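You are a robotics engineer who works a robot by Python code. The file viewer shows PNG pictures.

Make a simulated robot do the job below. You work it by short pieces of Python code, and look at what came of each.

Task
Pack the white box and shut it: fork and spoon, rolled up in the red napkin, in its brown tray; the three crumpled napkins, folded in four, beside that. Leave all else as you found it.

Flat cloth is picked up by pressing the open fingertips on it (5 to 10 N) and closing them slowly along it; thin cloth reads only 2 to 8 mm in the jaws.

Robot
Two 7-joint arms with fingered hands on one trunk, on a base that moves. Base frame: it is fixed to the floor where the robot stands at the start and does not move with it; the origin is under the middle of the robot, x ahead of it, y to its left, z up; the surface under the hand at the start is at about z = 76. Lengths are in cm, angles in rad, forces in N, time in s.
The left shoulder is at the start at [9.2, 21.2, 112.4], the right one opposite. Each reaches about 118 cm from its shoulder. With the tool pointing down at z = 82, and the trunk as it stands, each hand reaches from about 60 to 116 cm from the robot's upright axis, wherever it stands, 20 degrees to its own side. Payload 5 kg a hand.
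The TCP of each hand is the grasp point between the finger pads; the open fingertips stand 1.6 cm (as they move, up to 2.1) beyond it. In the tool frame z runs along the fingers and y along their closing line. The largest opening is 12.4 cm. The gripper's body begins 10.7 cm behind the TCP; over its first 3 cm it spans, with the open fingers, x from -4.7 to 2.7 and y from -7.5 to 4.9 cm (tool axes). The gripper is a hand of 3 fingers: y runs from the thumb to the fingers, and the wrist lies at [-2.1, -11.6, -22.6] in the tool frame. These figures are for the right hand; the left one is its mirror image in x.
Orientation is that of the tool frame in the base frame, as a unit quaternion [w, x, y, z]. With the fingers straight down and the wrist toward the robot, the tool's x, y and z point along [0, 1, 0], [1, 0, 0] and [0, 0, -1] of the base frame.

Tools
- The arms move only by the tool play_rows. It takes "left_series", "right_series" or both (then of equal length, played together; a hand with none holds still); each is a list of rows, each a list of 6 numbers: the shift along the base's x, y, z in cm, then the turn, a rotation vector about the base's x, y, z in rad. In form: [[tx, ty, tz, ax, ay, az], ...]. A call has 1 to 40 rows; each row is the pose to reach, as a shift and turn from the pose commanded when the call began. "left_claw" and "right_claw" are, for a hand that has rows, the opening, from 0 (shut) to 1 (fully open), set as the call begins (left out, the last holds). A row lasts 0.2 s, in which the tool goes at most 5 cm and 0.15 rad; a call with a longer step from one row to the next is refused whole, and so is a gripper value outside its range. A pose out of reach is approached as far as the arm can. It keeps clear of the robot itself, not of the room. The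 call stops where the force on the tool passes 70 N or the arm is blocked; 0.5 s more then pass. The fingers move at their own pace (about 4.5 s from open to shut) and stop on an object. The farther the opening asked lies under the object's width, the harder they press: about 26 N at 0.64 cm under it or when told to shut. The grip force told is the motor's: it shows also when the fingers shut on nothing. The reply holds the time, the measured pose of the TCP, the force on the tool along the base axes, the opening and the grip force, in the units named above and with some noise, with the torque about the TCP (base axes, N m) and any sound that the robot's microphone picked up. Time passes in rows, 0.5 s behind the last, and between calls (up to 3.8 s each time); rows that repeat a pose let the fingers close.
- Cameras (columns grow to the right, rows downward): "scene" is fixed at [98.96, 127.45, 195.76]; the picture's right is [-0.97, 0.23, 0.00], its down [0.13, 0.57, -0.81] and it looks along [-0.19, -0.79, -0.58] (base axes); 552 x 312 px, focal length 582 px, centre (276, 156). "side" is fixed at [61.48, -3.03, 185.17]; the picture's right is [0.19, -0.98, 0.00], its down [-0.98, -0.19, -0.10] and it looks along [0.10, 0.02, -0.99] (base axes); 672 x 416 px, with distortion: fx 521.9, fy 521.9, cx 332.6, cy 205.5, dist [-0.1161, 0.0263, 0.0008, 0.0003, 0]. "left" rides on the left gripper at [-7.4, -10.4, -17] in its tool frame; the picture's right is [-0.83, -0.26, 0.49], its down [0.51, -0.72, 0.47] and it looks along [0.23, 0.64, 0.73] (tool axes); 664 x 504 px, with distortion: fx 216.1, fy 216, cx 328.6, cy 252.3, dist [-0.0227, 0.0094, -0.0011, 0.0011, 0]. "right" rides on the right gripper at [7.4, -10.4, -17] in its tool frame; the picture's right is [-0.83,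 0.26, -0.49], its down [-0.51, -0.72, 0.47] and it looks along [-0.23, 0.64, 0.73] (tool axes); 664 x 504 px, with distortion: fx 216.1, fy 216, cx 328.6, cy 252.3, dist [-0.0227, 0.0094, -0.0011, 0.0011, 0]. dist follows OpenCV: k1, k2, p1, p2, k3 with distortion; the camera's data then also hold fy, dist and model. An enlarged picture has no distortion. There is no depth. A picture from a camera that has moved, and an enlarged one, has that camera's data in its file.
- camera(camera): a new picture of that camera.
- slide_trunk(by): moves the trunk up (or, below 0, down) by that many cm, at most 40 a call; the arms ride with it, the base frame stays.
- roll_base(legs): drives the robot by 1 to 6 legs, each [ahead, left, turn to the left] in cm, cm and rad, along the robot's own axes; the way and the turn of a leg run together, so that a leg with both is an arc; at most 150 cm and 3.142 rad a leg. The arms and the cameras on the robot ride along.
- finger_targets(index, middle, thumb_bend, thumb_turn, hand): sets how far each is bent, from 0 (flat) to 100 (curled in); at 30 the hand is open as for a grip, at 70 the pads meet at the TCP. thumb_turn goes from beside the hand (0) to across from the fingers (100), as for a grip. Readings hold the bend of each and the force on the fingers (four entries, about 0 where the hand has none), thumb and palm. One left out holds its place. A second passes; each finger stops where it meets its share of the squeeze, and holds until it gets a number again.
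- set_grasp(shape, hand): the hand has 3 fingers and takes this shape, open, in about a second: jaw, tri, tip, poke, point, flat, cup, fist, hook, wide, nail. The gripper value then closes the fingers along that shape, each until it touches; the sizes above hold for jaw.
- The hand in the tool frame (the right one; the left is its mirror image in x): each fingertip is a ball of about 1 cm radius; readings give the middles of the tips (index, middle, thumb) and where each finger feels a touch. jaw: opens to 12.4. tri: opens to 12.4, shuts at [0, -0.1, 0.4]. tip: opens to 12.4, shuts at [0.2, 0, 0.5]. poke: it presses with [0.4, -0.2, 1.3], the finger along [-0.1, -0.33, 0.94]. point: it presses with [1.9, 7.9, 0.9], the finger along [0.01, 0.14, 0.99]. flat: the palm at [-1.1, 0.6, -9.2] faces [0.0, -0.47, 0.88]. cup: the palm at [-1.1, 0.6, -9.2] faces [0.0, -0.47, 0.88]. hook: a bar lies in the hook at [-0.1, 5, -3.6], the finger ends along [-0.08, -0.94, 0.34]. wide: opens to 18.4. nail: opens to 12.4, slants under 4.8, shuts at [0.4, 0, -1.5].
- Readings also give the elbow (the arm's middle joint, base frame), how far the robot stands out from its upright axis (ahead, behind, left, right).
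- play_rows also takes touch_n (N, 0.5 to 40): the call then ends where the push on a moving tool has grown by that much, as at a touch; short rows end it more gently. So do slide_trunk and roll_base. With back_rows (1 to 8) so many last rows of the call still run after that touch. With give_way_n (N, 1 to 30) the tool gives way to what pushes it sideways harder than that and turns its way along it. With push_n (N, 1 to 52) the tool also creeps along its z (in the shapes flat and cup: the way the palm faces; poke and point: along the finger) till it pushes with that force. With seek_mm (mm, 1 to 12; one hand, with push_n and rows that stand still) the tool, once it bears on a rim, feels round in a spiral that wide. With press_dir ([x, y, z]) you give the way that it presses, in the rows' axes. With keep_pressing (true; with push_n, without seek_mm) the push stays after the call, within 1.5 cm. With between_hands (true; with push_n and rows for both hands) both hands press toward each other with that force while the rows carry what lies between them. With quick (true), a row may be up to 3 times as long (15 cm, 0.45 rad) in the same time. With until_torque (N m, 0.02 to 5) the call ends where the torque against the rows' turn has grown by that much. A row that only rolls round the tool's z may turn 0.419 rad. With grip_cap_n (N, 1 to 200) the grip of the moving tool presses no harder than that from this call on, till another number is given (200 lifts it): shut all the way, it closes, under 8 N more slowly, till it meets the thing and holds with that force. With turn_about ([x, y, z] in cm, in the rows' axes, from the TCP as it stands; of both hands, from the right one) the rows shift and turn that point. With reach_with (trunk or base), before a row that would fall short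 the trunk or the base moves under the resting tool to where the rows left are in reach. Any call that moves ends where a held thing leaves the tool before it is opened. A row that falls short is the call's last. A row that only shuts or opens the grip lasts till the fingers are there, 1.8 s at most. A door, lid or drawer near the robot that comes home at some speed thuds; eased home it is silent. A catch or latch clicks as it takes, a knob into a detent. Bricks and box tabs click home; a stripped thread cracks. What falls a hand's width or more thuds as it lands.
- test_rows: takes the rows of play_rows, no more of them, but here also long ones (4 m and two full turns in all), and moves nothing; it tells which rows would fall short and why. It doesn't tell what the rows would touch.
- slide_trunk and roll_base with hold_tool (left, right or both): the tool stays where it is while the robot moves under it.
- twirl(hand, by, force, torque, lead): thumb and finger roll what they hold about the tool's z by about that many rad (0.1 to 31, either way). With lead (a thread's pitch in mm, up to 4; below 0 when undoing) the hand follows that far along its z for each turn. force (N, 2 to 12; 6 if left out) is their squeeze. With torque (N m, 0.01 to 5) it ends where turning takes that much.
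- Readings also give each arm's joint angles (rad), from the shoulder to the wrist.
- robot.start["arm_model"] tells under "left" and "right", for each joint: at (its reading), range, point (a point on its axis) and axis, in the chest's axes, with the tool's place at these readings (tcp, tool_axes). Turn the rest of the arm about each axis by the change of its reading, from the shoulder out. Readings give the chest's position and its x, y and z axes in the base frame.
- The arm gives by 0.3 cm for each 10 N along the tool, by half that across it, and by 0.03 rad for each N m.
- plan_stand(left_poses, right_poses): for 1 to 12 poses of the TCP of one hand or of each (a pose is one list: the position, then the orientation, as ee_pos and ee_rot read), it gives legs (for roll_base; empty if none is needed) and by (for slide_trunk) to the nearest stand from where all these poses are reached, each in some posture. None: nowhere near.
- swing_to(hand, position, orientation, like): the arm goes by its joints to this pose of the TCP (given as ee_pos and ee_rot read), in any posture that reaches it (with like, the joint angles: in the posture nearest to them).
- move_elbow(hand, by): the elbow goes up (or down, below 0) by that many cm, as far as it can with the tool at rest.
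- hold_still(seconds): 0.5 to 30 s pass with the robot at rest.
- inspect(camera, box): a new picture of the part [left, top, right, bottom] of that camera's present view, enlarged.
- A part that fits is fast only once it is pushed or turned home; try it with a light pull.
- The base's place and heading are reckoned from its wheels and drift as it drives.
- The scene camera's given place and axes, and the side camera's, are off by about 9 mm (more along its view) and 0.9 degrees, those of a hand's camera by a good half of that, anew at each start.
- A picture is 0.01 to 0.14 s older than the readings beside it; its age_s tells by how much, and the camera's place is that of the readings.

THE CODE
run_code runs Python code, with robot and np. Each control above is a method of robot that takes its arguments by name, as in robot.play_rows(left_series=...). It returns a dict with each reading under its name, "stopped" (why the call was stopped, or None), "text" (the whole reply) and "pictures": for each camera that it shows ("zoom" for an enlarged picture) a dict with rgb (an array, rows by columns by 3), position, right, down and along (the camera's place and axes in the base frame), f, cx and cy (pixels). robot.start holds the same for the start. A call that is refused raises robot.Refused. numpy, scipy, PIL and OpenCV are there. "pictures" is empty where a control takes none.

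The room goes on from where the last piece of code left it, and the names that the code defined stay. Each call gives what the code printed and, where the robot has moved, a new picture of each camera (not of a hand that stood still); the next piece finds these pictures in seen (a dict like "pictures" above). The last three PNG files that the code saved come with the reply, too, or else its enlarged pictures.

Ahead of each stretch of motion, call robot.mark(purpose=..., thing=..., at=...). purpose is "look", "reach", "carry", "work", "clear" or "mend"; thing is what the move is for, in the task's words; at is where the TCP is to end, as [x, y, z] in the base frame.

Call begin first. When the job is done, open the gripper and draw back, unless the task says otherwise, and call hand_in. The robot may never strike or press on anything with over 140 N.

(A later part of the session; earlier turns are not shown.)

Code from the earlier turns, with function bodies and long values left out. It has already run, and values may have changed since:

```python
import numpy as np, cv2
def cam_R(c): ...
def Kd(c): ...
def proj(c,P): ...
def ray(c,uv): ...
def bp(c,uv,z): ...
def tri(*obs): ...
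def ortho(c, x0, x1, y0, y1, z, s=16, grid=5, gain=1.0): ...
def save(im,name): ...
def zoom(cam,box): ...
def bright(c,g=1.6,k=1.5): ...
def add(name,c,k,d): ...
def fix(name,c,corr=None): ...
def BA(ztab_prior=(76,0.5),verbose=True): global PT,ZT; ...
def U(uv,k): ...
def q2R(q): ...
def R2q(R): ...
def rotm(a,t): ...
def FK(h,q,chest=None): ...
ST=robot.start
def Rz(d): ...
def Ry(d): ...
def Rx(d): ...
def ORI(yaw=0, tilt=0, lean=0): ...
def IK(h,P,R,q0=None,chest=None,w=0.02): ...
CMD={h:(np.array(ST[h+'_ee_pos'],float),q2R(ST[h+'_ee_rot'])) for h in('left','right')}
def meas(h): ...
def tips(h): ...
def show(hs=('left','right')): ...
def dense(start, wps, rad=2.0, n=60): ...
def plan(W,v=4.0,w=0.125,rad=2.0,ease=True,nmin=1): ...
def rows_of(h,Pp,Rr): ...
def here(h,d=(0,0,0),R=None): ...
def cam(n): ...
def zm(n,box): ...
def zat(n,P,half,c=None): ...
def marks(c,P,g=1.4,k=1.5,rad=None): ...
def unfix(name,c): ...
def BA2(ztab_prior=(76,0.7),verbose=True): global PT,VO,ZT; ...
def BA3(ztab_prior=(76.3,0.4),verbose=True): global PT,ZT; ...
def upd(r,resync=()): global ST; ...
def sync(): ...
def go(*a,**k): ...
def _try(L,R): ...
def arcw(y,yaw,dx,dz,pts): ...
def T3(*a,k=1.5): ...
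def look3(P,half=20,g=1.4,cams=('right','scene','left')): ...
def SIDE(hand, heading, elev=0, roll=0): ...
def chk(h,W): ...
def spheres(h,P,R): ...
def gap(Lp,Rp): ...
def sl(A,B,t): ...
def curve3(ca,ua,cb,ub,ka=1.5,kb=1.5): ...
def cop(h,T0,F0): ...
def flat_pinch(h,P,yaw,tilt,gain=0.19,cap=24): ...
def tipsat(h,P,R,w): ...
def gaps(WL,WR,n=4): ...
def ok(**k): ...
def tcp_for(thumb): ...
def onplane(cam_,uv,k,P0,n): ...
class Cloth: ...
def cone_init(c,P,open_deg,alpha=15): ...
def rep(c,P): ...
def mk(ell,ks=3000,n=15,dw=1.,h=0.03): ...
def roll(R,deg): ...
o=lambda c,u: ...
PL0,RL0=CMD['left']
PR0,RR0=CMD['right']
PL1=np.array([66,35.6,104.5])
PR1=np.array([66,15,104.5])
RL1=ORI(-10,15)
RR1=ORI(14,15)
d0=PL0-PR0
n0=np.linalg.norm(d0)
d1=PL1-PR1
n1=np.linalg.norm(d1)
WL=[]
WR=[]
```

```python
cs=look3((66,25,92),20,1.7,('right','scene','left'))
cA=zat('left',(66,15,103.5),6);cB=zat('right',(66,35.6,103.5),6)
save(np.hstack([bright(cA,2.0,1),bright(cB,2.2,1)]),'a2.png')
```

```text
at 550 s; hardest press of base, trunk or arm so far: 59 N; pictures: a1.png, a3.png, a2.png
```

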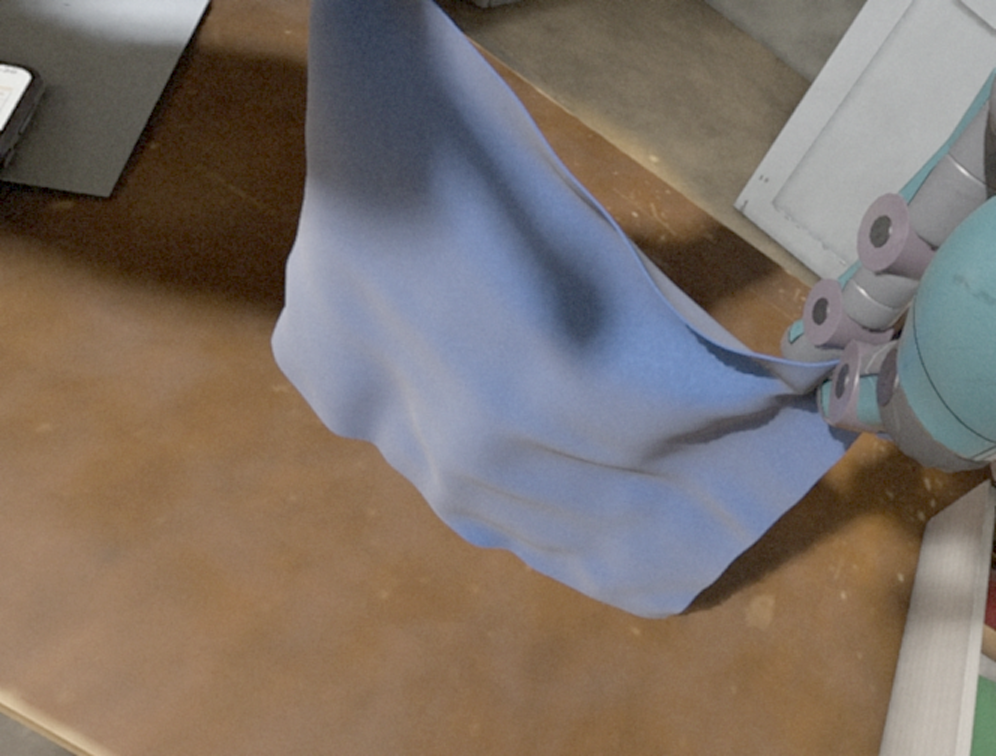

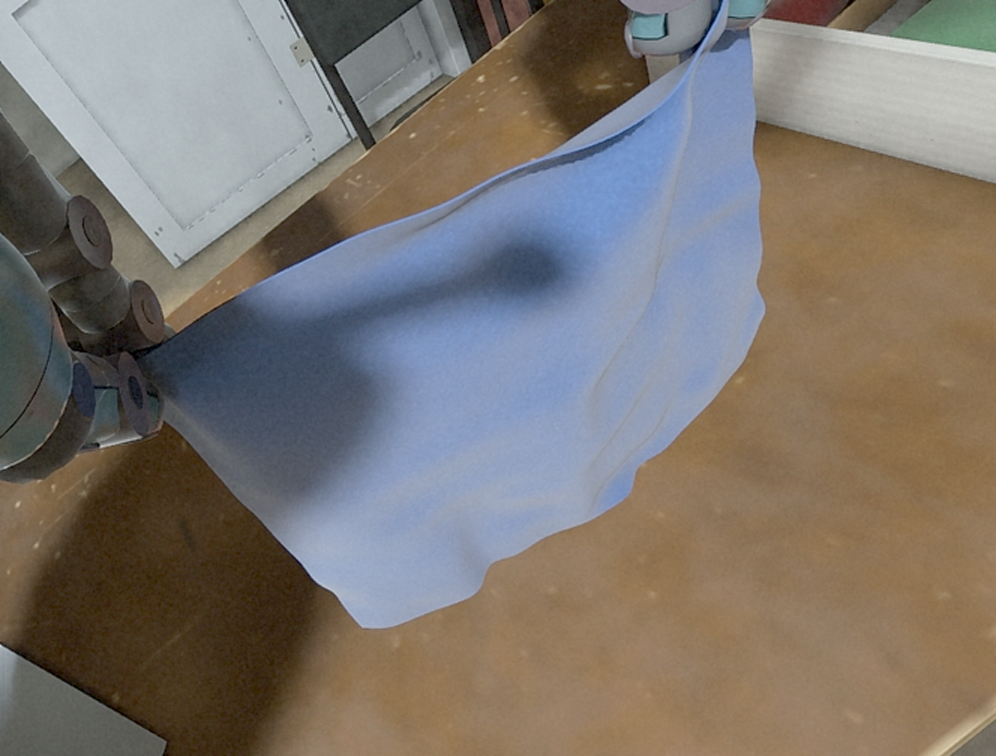

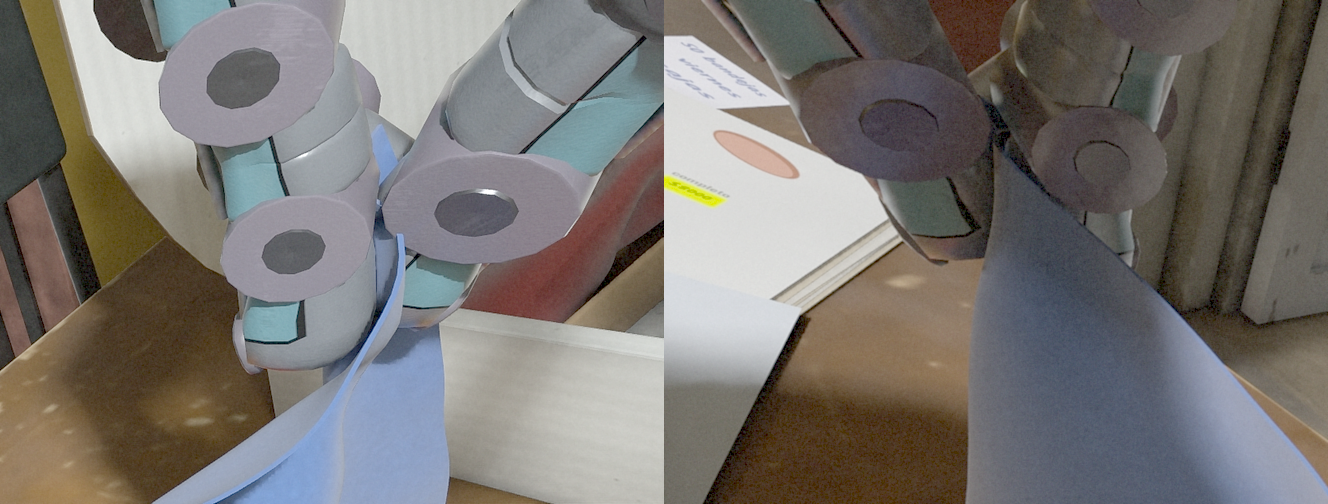

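```python
cr,cc,cl=cs
print('right-bottom',tri(o(cr,(681,613)),o(cl,(765,313))))
print('left-bottom',tri(o(cr,(274,335)),o(cl,(362,628))))
print('top edge')
T=curve3(cr,[(438,3),(470,42),(505,85),(545,138),(580,185),(610,215),(640,262),(670,305),(710,340),(760,357),(810,364)],cl,[(163,343),(200,318),(250,290),(300,265),(350,238),(420,212),(470,190),(520,167),(560,155),(610,138),(650,113),(685,80),(715,30),(723,0)])
print('right side edge')
S=curve3(cr,[(850,442),(800,490),(755,540),(715,582),(690,605)],cl,[(748,30),(752,80),(756,130),(760,185),(762,240),(757,285),(765,313)])
print('left side edge')
S2=curve3(cr,[(310,5),(308,100),(305,180),(296,240),(286,275),(283,310)],cl,[(163,415),(200,452),(240,497),(280,540),(315,578),(340,600),(362,628)])
print('bottom')
S3=curve3(cr,[(285,372),(335,432),(375,443),(440,515),(480,546),(540,570),(600,598),(650,617)],cl,[(362,628),(400,622),(440,608),(477,592),(490,565),(540,540),(590,520),(630,495),(640,465),(680,430),(720,385),(750,345),(765,313)])
```

```text
right-bottom (array([66.94, 12.24, 83.28]), [array([-4.,  5.]), array([-5.1, -4.8])])
left-bottom (array([66.03, 36.6 , 81.54]), [array([-8.5,  5.2]), array([-4.2, -8.3])])
top edge
(438, 3) [ 69.18  34.8  101.88] [163. 343.] 9.5
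(470, 42) [72.24 35.52 98.96] [163. 343.] 6.3
(505, 85) [77.05 36.64 94.37] [163. 343.] 2.7
(545, 138) [72.44 30.79 97.74] [256. 287.] 0.0
(580, 185) [ 68.91  26.8  100.24] [351. 238.] 0.1
(610, 215) [70.43 25.85 98.54] [366. 232.] 0.1
(640, 262) [68.95 23.38 99.01] [435. 205.] 0.0
(670, 305) [ 60.52  19.92 107.16] [715.  31.] 0.0
(710, 340) [69.86 19.45 97.11] [516. 169.] 0.1
(760, 357) [89.81 16.71 77.91] [419. 212.] 0.1
(810, 364) [-135.35   40.68  292.77] [283. 274.] 0.1
right side edge
(850, 442) [ 66.01  13.32 100.99] [748.  30.] 8.7
(800, 490) [65.61 13.41 98.63] [752.  81.] 0.1
(755, 540) [65.88 13.02 94.24] [758. 163.] 0.1
(715, 582) [66.18 12.68 89.61] [762. 233.] 0.1
(690, 605) [66.67 12.45 85.84] [758. 279.] 0.0
left side edge
(310, 5) [ 65.73  35.82 101.84] [163. 415.] 2.3
(308, 100) [66.46 36.19 97.39] [209. 462.] 0.1
(305, 180) [67.17 36.65 92.4 ] [250. 508.] 0.1
(296, 240) [67.34 36.89 88.2 ] [284. 545.] 0.2
(286, 275) [67.12 36.94 85.74] [307. 569.] 0.0
(283, 310) [67.3  37.04 82.7 ] [327. 589.] 0.2
bottom
(285, 372) [ 56.49  24.67 103.43] [719. 386.] 0.1
(335, 432) [57.96 24.64 99.05] [673. 436.] 0.0
(375, 443) [ 57.81  23.44 100.27] [718. 387.] 0.1
(440, 515) [60.86 22.61 91.78] [668. 441.] 0.0
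(480, 546) [-216.91  -54.    786.54] [389. 624.] 0.0
(540, 570) [62.54 18.82 89.11] [720. 384.] 0.0
(600, 598) [63.82 16.18 87.45] [749. 347.] 0.1
(650, 617) [65.44 13.67 85.28] [763. 318.] 0.1
at 550 s; hardest press of base, trunk or arm so far: 59 N; pictures: none, as the robot has not moved
```

```python
c1=zat('scene',(66.5,13,83),6);c2=zat('scene',(66.5,36.5,82),6)
save(np.hstack([bright(c1,2.0,1),bright(c2,2.0,1)]),'a1.png')
c3=zat('right',(66.5,12.5,83),6);c4=zat('right',(66.5,36.5,82),6)
save(np.hstack([bright(c3,2.0,1),bright(c4,2.0,1)]),'a2.png')
c5=zat('left',(66.5,12.5,83),6);c6=zat('left',(66.5,36.5,82),6)
save(np.hstack([bright(c5,2.0,1),bright(c6,2.0,1)]),'a3.png')
print(c1['rgb'].shape,c3['rgb'].shape)
```

```text
(312, 552, 3) (504, 664, 3)
at 550 s; hardest press of base, trunk or arm so far: 59 N; pictures: a1.png, a2.png, a3.png
```

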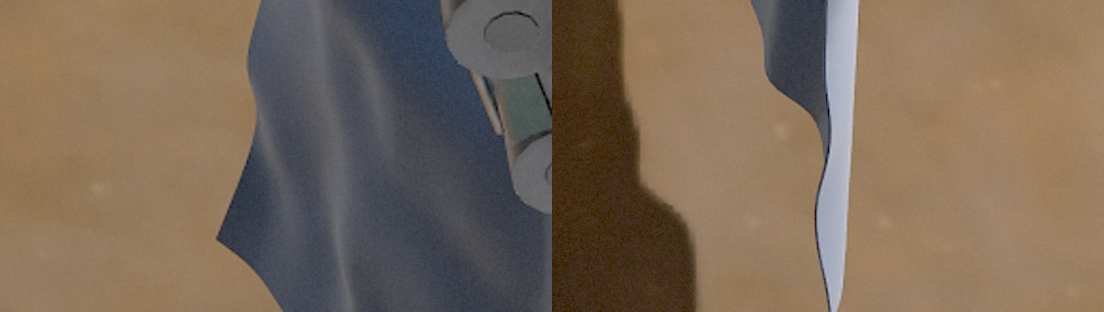

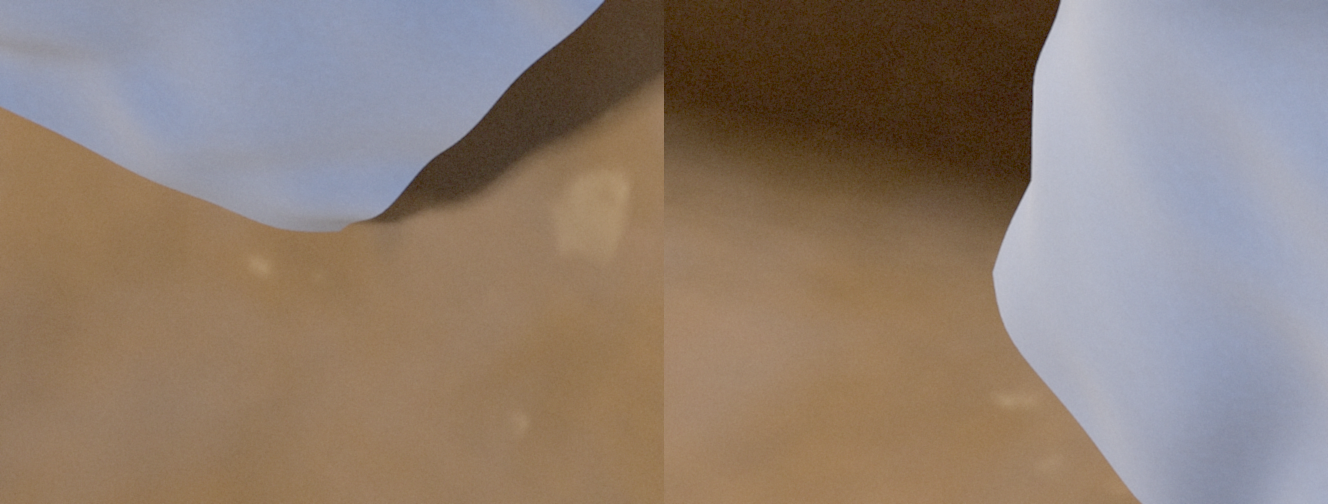

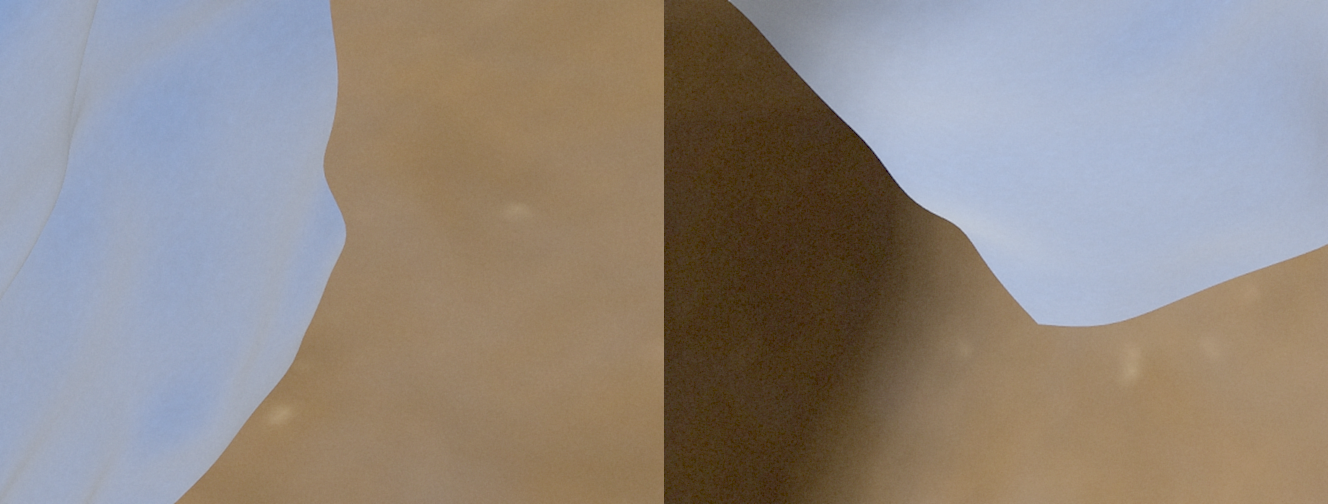

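```python
print(tri((c1,np.array([217,238.])),(c3,np.array([372,221.]))))
print(tri((c1,np.array([217,238.])),(c5,np.array([345,235.]))))
print(tri((c4,np.array([993-664,273.])),(c6,np.array([1039-664,323.]))))
c2=zat('scene',(66.5,37,79),8);save(bright(c2,2.0,2),'a1.png')
for z in (80,80.5,81,81.5,82,82.5):
    print(z,bp(c1,np.array([[217,238.]]),z).round(1),bp(c6,np.array([[1039-664,323.]]),z).round(1),bp(c4,np.array([[993-664,273.]]),z).round(1))
```

```text
(array([68.09, 12.15, 80.67]), [array([-16.7, -13.7]), array([-23.8,   8.6])])
(array([67.78, 11.03, 79.83]), [array([-16.2, -23.5]), array([-4. , 30.5])])
(array([66.12, 36.66, 81.01]), [array([-26. ,  16.5]), array([-14.2, -26.6])])
80 [[67.7 12.  80. ]] [[66.  36.8 80. ]] [[67.1 37.2 80. ]]
80.5 [[67.8 12.5 80.5]] [[65.8 36.7 80.5]] [[66.8 37.  80.5]]
81 [[67.9 13.  81. ]] [[65.6 36.7 81. ]] [[66.6 36.7 81. ]]
81.5 [[68.1 13.5 81.5]] [[65.4 36.6 81.5]] [[66.4 36.5 81.5]]
82 [[68.2 14.  82. ]] [[65.2 36.5 82. ]] [[66.2 36.2 82. ]]
82.5 [[68.3 14.5 82.5]] [[65.  36.4 82.5]] [[66.  36.  82.5]]
at 550 s; hardest press of base, trunk or arm so far: 59 N; pictures: a1.png
```

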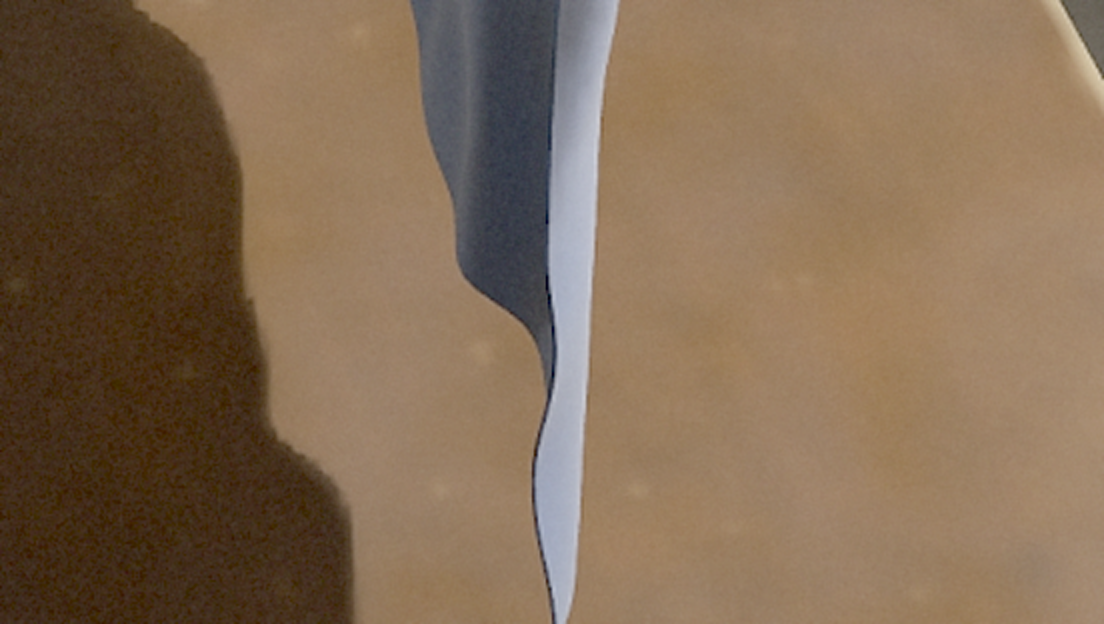

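```python
LL=[(66.6,100.5,13),(71,98.8,10),(75.2,96.2,7),(79.3,92,4),(82.5,86.8,2)]
dz=[0.0,0.2,0.3,0.4,0.5]
WL=[((x,36.0,z),ORI(-10,t)) for x,z,t in LL]
WR=[((x+0.5,14.8,z+d),ORI(14,t)) for (x,z,t),d in zip(LL,dz)]
print(gaps(WL,WR,1))
if ok(L=WL,R=WR):
    robot.mark(purpose='work',thing='blue napkin, first fold',at=[83,14.8,87.3])
    go(L=WL,R=WR,v=1.8,rad=1.0)
    cs=look3((75,25,78),20,1.7,('right','scene','left'))
```

```text
[(7.3, 21.2), (7.0, 21.2), (6.7, 21.2), (6.3, 21.2), (6.1, 21.2)]
8 rows: every row is in reach
t 553.5 stopped None
left P [82.57, 36.04, 86.76] cmd [82.5 36.  86.8] rerr [-0.    -0.008 -0.001] F [0.5, -0.2, 0.1] w 0.0 g 22.0 ff [0.1, 0.0, 0.0, 0.1, 0.0, 0.1] el [39.51, 67.9, 124.1]
right P [82.98, 14.82, 87.37] cmd [83.  14.8 87.3] rerr [-0.002  0.003 -0.003] F [0.3, 0.2, -0.1] w 0.0 g 22.2 ff [0.0, 0.1, 0.0, 0.0, 0.1, 0.0] el [47.59, -27.41, 108.2]
  > left joints allow a turn about the tool's z of: [0.349, -2.443]
  > right joints allow a turn about the tool's z of: [2.443, -3.316]
  > hardest press of base, trunk or arm so far: 59 N
  > stops so far: 1
at 554 s; hardest press of base, trunk or arm so far: 59 N; pictures: scene, right, left, side, a1.png, a2.png, a3.png
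```

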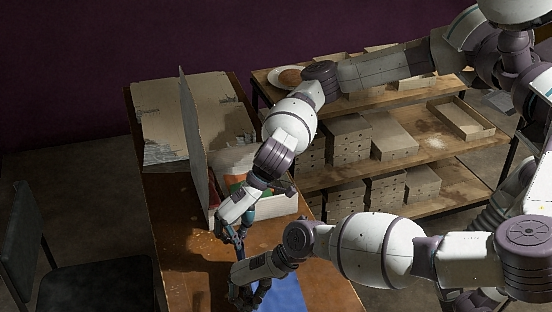

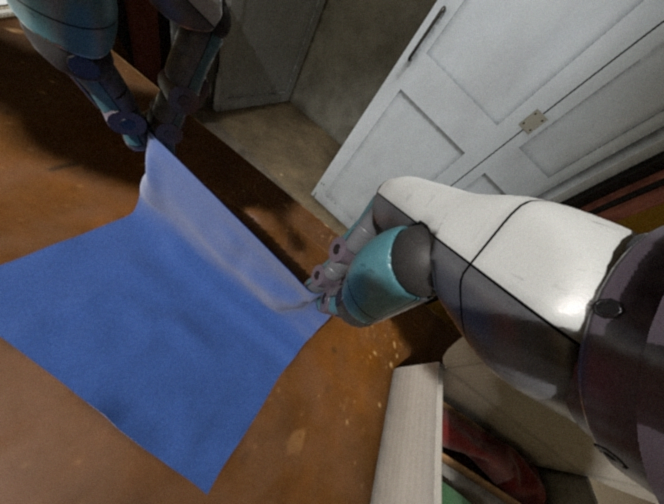

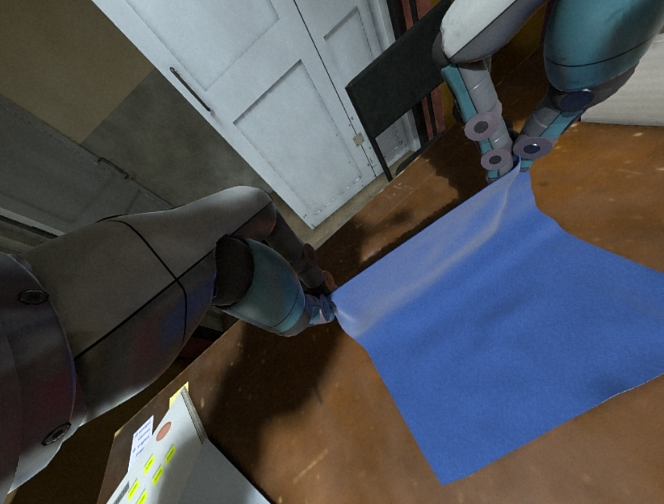

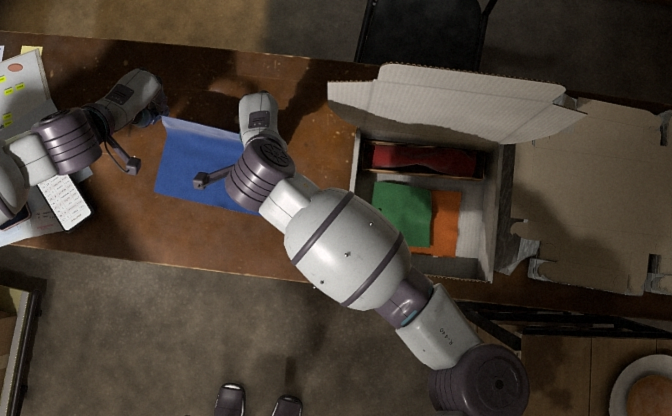

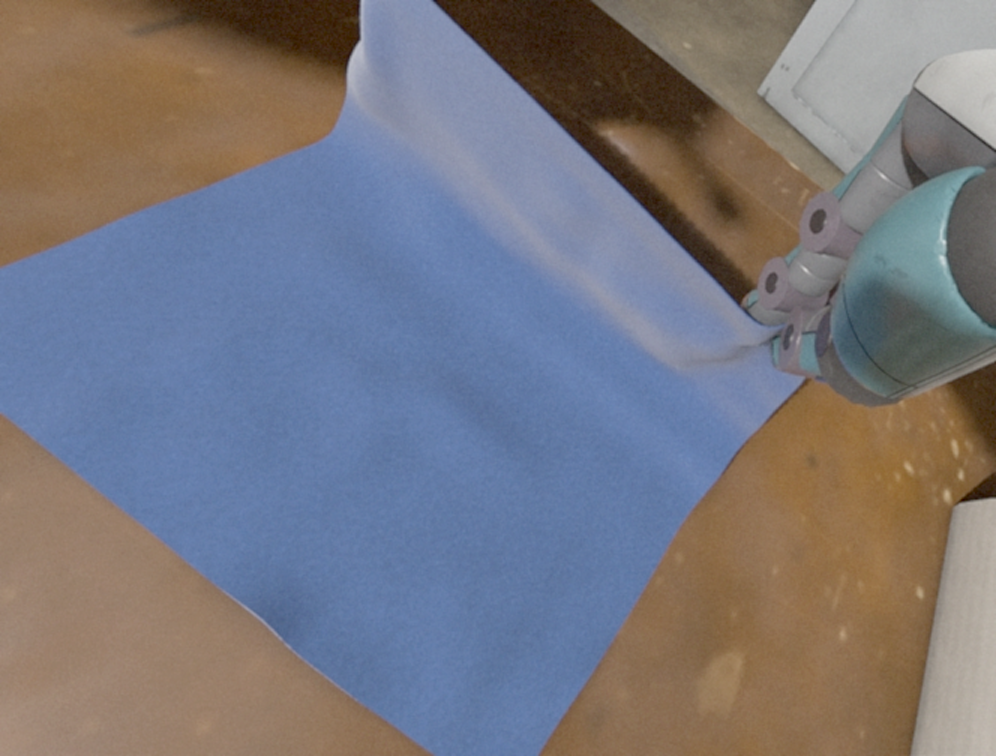

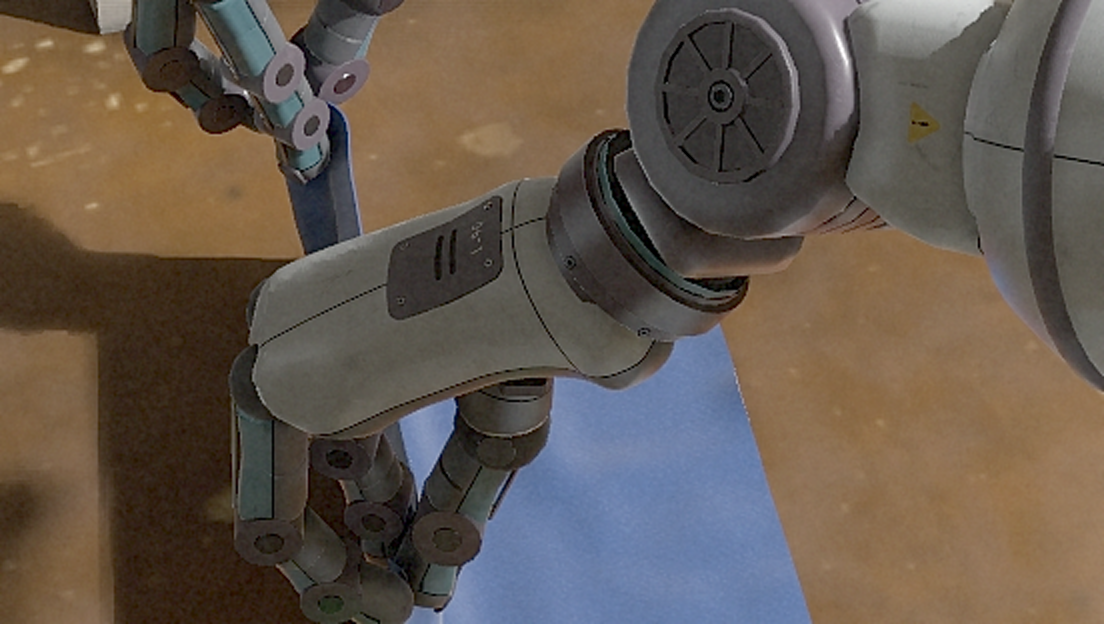

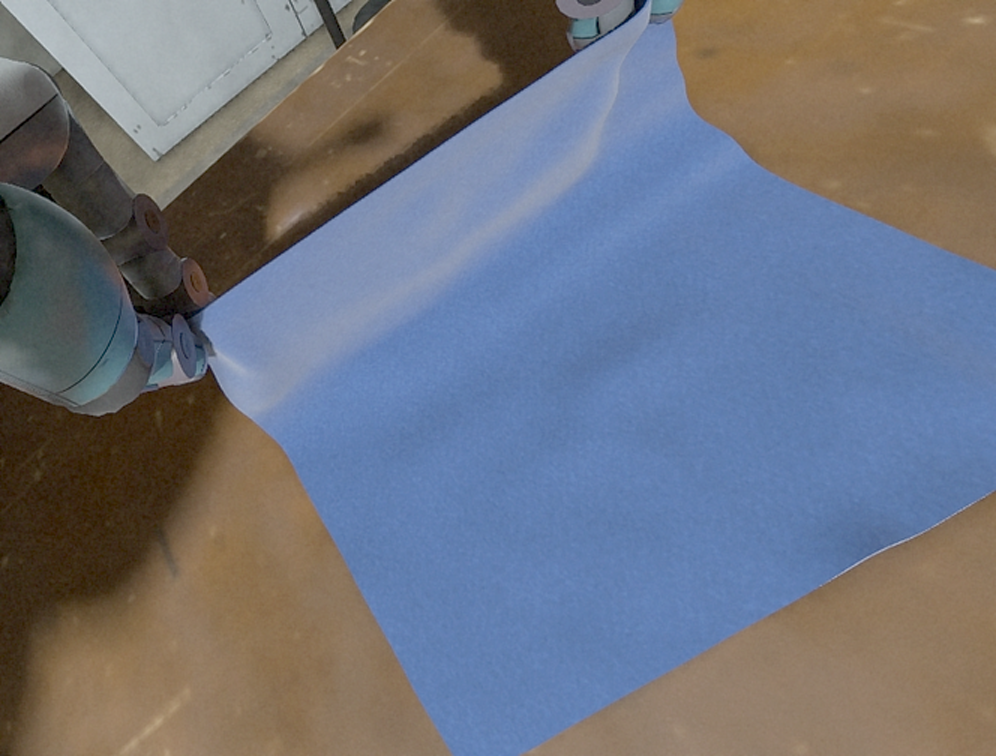

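```python
cR=seen['right'];cL=seen['left'];cS=seen['side']
print('right cam: near-right',bp(cR,np.array([[207,493.]]),76.35).round(2),' edge',bp(cR,np.array([[2,336.],[60,383.],[150,450.]]),76.35).round(2),'side',bp(cR,np.array([[262,405.],[235,450]]),76.35).round(2))
print('left cam: near-left',bp(cL,np.array([[442,485.]]),76.35).round(2),' edge',bp(cL,np.array([[520,447.],[660,376.]]),76.35).round(2),'side',bp(cL,np.array([[385,385.],[410,430]]),76.35).round(2))
print('side cam',bp(cS,np.array([[155,192.],[250,213.]]),76.35).round(2))
save(np.hstack([ortho(cL,62,90,8,42,76.35,16,True,1.5),ortho(cR,62,90,8,42,76.35,16,True,1.5)]),'a1.png')
```

```text
right cam: near-right [[67.19 12.49 76.35]]  edge [[67.53 32.85 76.35]
 [67.27 27.28 76.35]
 [67.21 18.45 76.35]] side [[74.18 12.42 76.35]
 [70.2  12.36 76.35]]
left cam: near-left [[67.52 37.54 76.35]]  edge [[67.16 30.56 76.35]
 [66.91 19.85 76.35]] side [[75.72 37.68 76.35]
 [71.46 37.67 76.35]]
side cam [[68.17 36.85 76.35]
 [67.7  15.85 76.35]]
at 554 s; hardest press of base, trunk or arm so far: 59 N; pictures: a1.png
```

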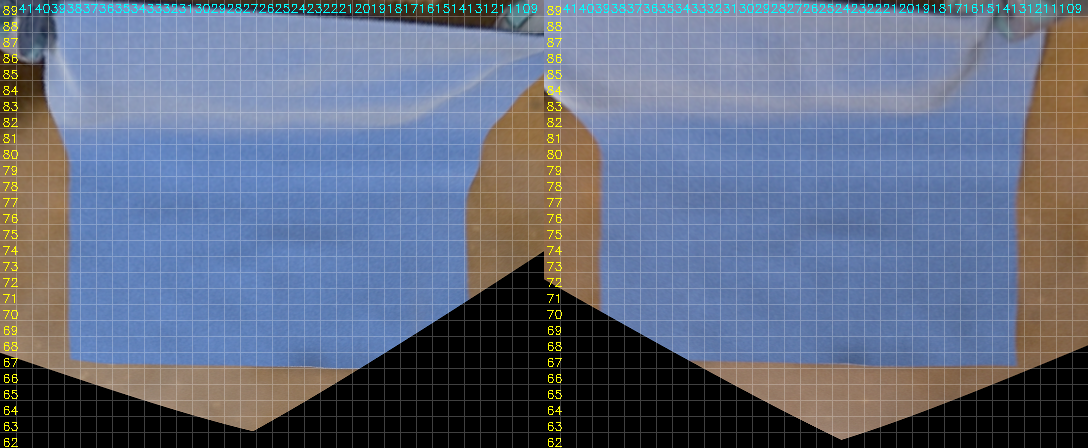

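```python
LL=[(79.3,86.2,10),(75.6,84.6,20),(72.4,81.7,30),(70.8,79.2,35)]
WL=[((x,36.0,z),ORI(-10,t)) for x,z,t in LL]
WR=[((x+0.5,14.9,z+0.6),ORI(14,t)) for (x,z,t) in LL]
print(gaps(WL,WR,1))
if ok(L=WL,R=WR):
    robot.mark(purpose='work',thing='blue napkin, first fold',at=[71.3,14.9,79.8])
    go(L=WL,R=WR,v=1.8,rad=1.0)
    cs=look3((72,25,78),18,1.7,('right','side','left'))
```

```text
[(6.9, 21.1), (7.9, 21.1), (8.7, 21.1), (9.0, 21.1)]
6 rows: every row is in reach
t 556.1 stopped None
left P [70.7, 36.01, 79.28] cmd [70.8 36.  79.2] rerr [-0.     0.006 -0.002] F [-0.4, -0.2, 0.2] w 0.0 g 22.2 ff [0.0, 0.0, 0.0, 0.0, 0.0, 0.0] el [26.49, 74.3, 111.59]
right P [71.28, 14.85, 79.74] cmd [71.3 14.9 79.8] rerr [-0.001 -0.001  0.   ] F [0.1, 0.1, 0.1] w 0.0 g 22.4 ff [0.1, 0.1, 0.0, 0.0, 0.1, 0.1] el [34.99, -34.09, 96.1]
  > left joints allow a turn about the tool's z of: [5.061, -2.443]
  > right joints allow a turn about the tool's z of: [2.618, -1.92]
  > hardest press of base, trunk or arm so far: 59 N
  > stops so far: 1
at 556 s; hardest press of base, trunk or arm so far: 59 N; pictures: scene, right, left, side, a1.png, a2.png, a3.png
```

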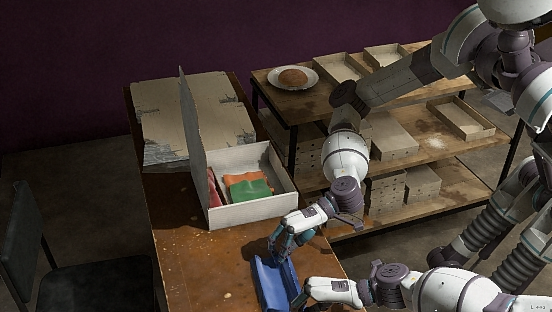

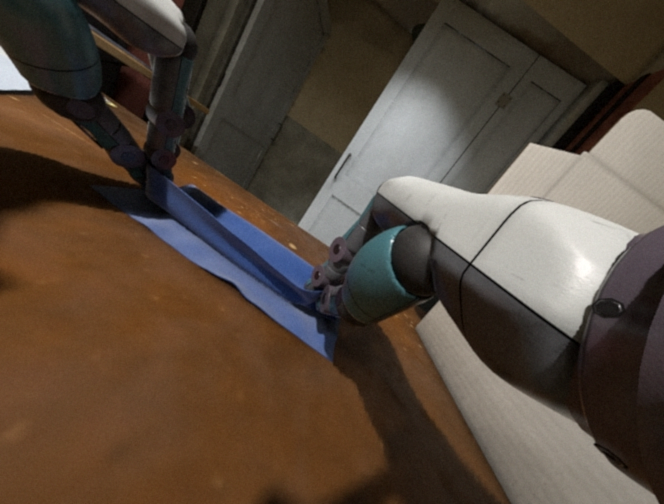

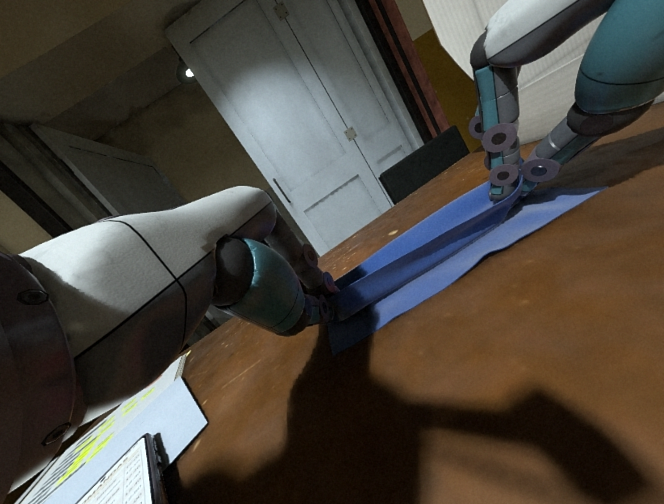

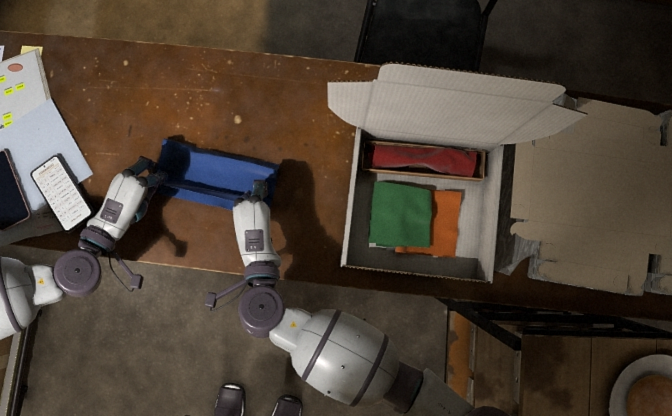

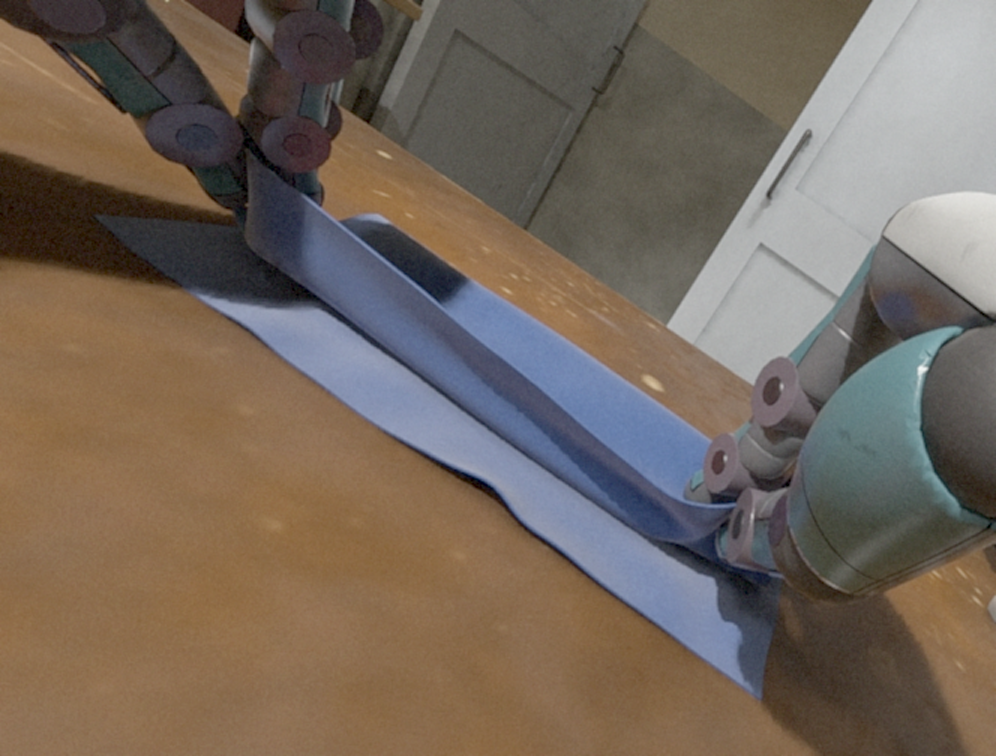

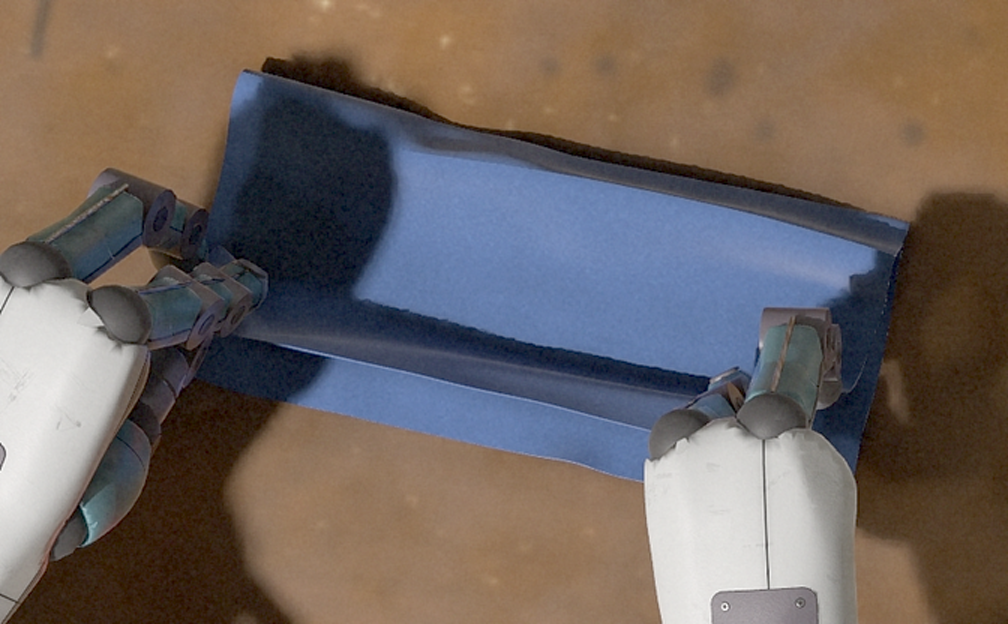

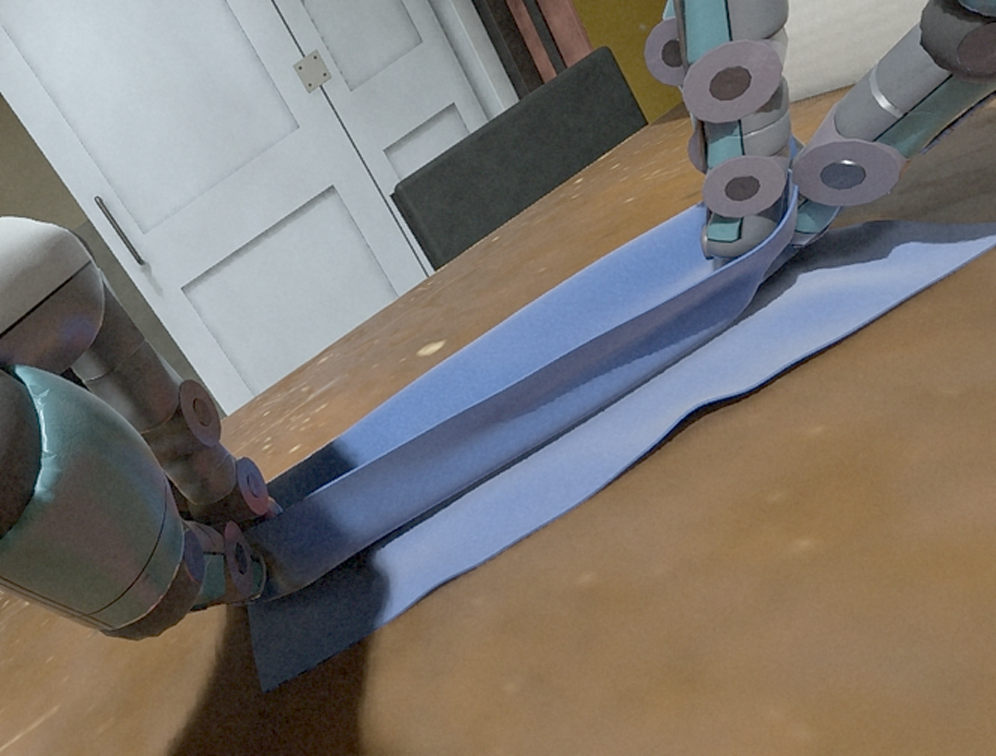

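```python
robot.mark(purpose='clear',thing='blue napkin',at=[70,14.9,85])
go(L=[here('left',(-.5,0,.5))],R=[here('right',(-.5,0,.5))],lc=3,rc=3,nmin=4,quiet=True)
WL=[((68.6,36.6,82.3),ORI(-10,35)),((67.5,39,87),ORI(-18,30)),((68,46,93),ORI(-35,20))]
WR=[((69.1,14.6,82.9),ORI(14,35)),((69.5,15,87),ORI(25,26)),((71.5,18,89),ORI(50,14))]
print(gaps(WL,WR,2))
go(L=WL,R=WR,v=3,rad=1.5,rc=4.8)
cS=zat('side',(74,25,76.5),18);save(bright(cS,1.7,1.5),'a1.png')
cS2=zat('scene',(74,25,76.5),16);save(bright(cS2,1.7,2),'a2.png')
```

```text
[(9.5, 21.6), (9.9, 22.0), (13.9, 23.0), (17.7, 24.1), (19.2, 26.2), (20.1, 28.5)]
t 559.9 stopped None
left P [67.95, 46.07, 93.01] cmd [68. 46. 93.] rerr [ 0.    -0.001  0.003] F [0.1, -0.3, 0.0] w 3.07 g 0.1 ff [0.1, 0.0, 0.1, 0.0, 0.0, 0.1] el [19.18, 79.2, 128.3]
right P [71.49, 18.04, 89.04] cmd [71.5 18.  89. ] rerr [-0.001 -0.     0.001] F [0.3, -0.1, 0.5] w 4.58 g 0.0 ff [0.1, 0.0, 0.0, 0.0, 0.0, 0.1] el [45.21, -36.2, 115.7]
  > left joints allow a turn about the tool's z of: [0.0, 0.0]
  > right joints allow a turn about the tool's z of: [2.443, -0.349]
  > hardest press of base, trunk or arm so far: 59 N
  > stops so far: 1
at 560 s; hardest press of base, trunk or arm so far: 59 N; pictures: scene, right, left, side, a1.png, a2.png
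```

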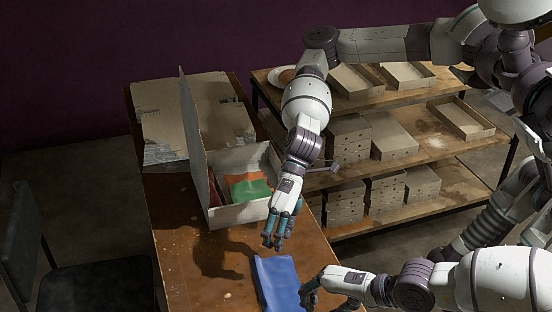

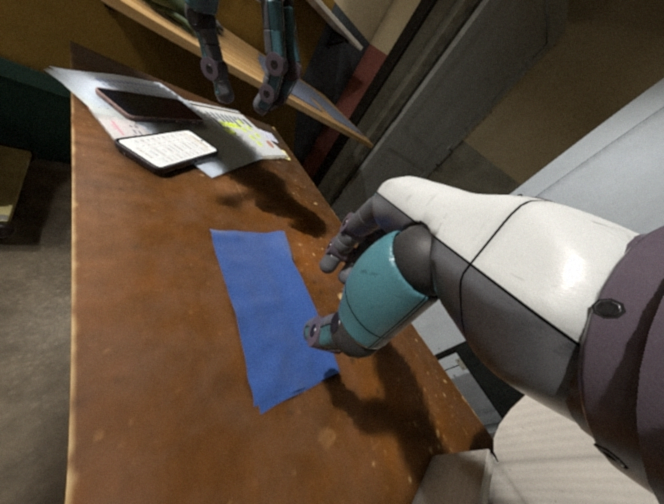

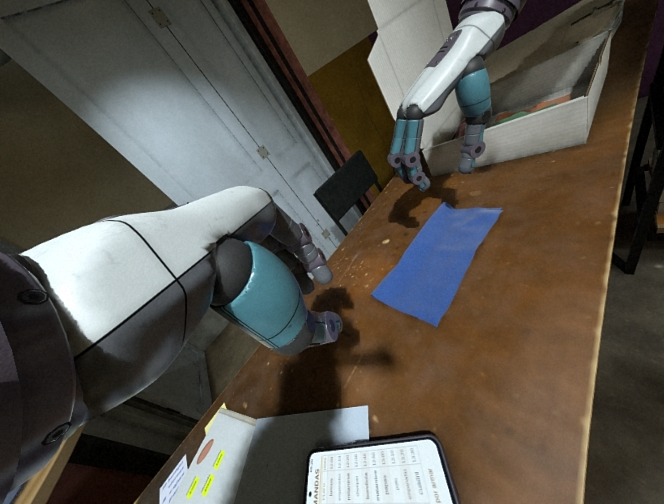

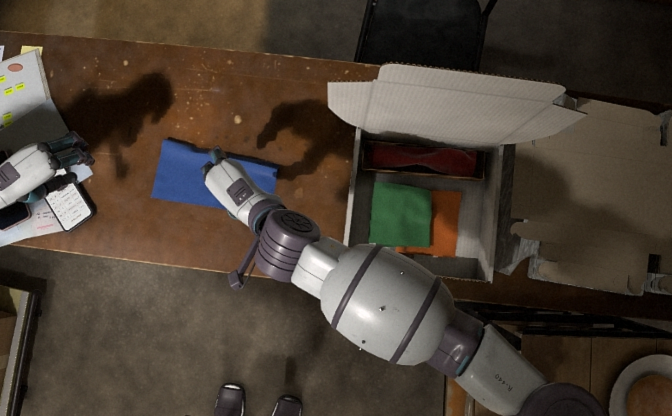

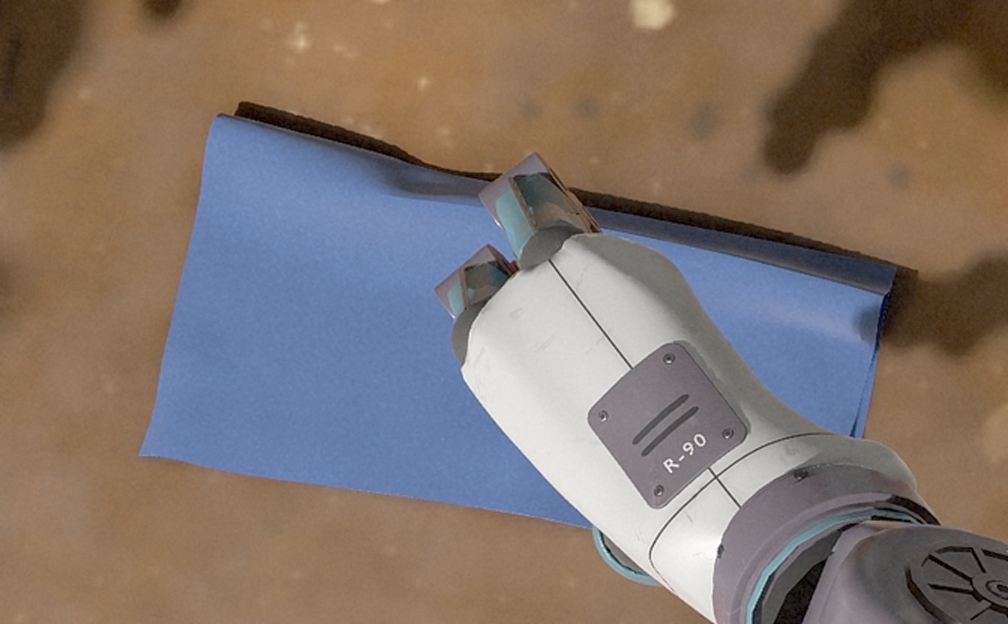

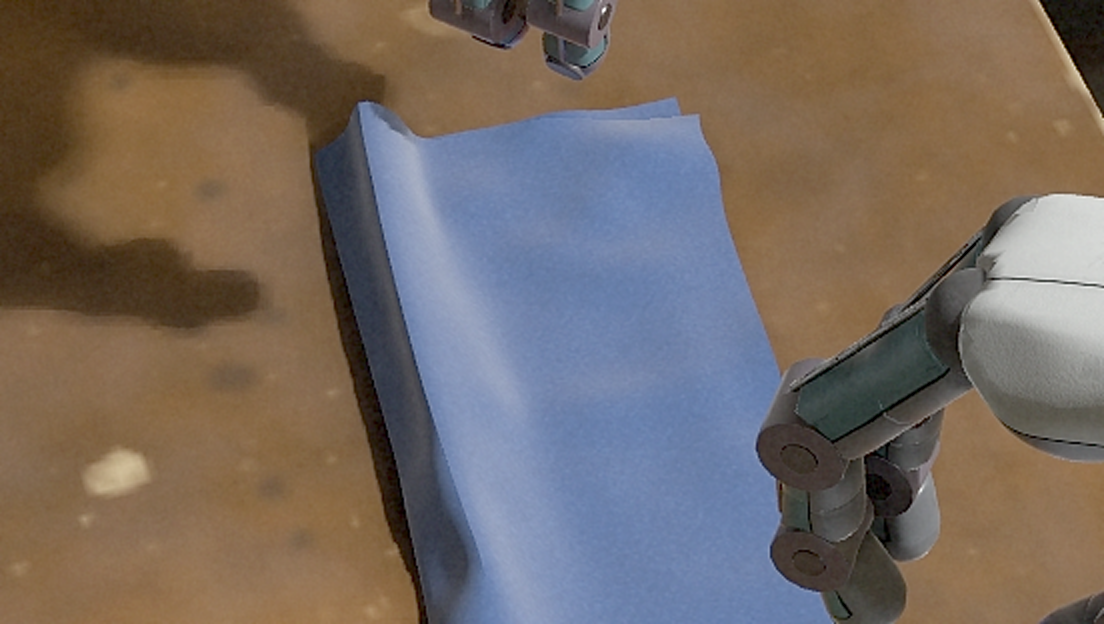

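```python
for h in ('right','left'):
    P,R=meas(h);print(h,ST[h+'_width'],((tips(h)-P)@R).round(2))
cR=zat('right',(74,25,76.5),20);cL=zat('left',(74,25,76.5),20)
save(np.vstack([ortho(cL,63,85,8,42,76.5,26,1,1.5),ortho(cR,63,85,8,42,76.5,26,1,1.5)]),'a1.png')
```

```text
right 4.58 [[ 0.89  3.43  0.51]
 [-1.58  3.38  0.49]
 [ 0.1  -3.6   0.38]]
left 3.07 [[-0.71  2.53  0.5 ]
 [ 1.61  2.53  0.5 ]
 [ 0.02 -2.63  0.51]]
at 560 s; hardest press of base, trunk or arm so far: 59 N; pictures: a1.png
```

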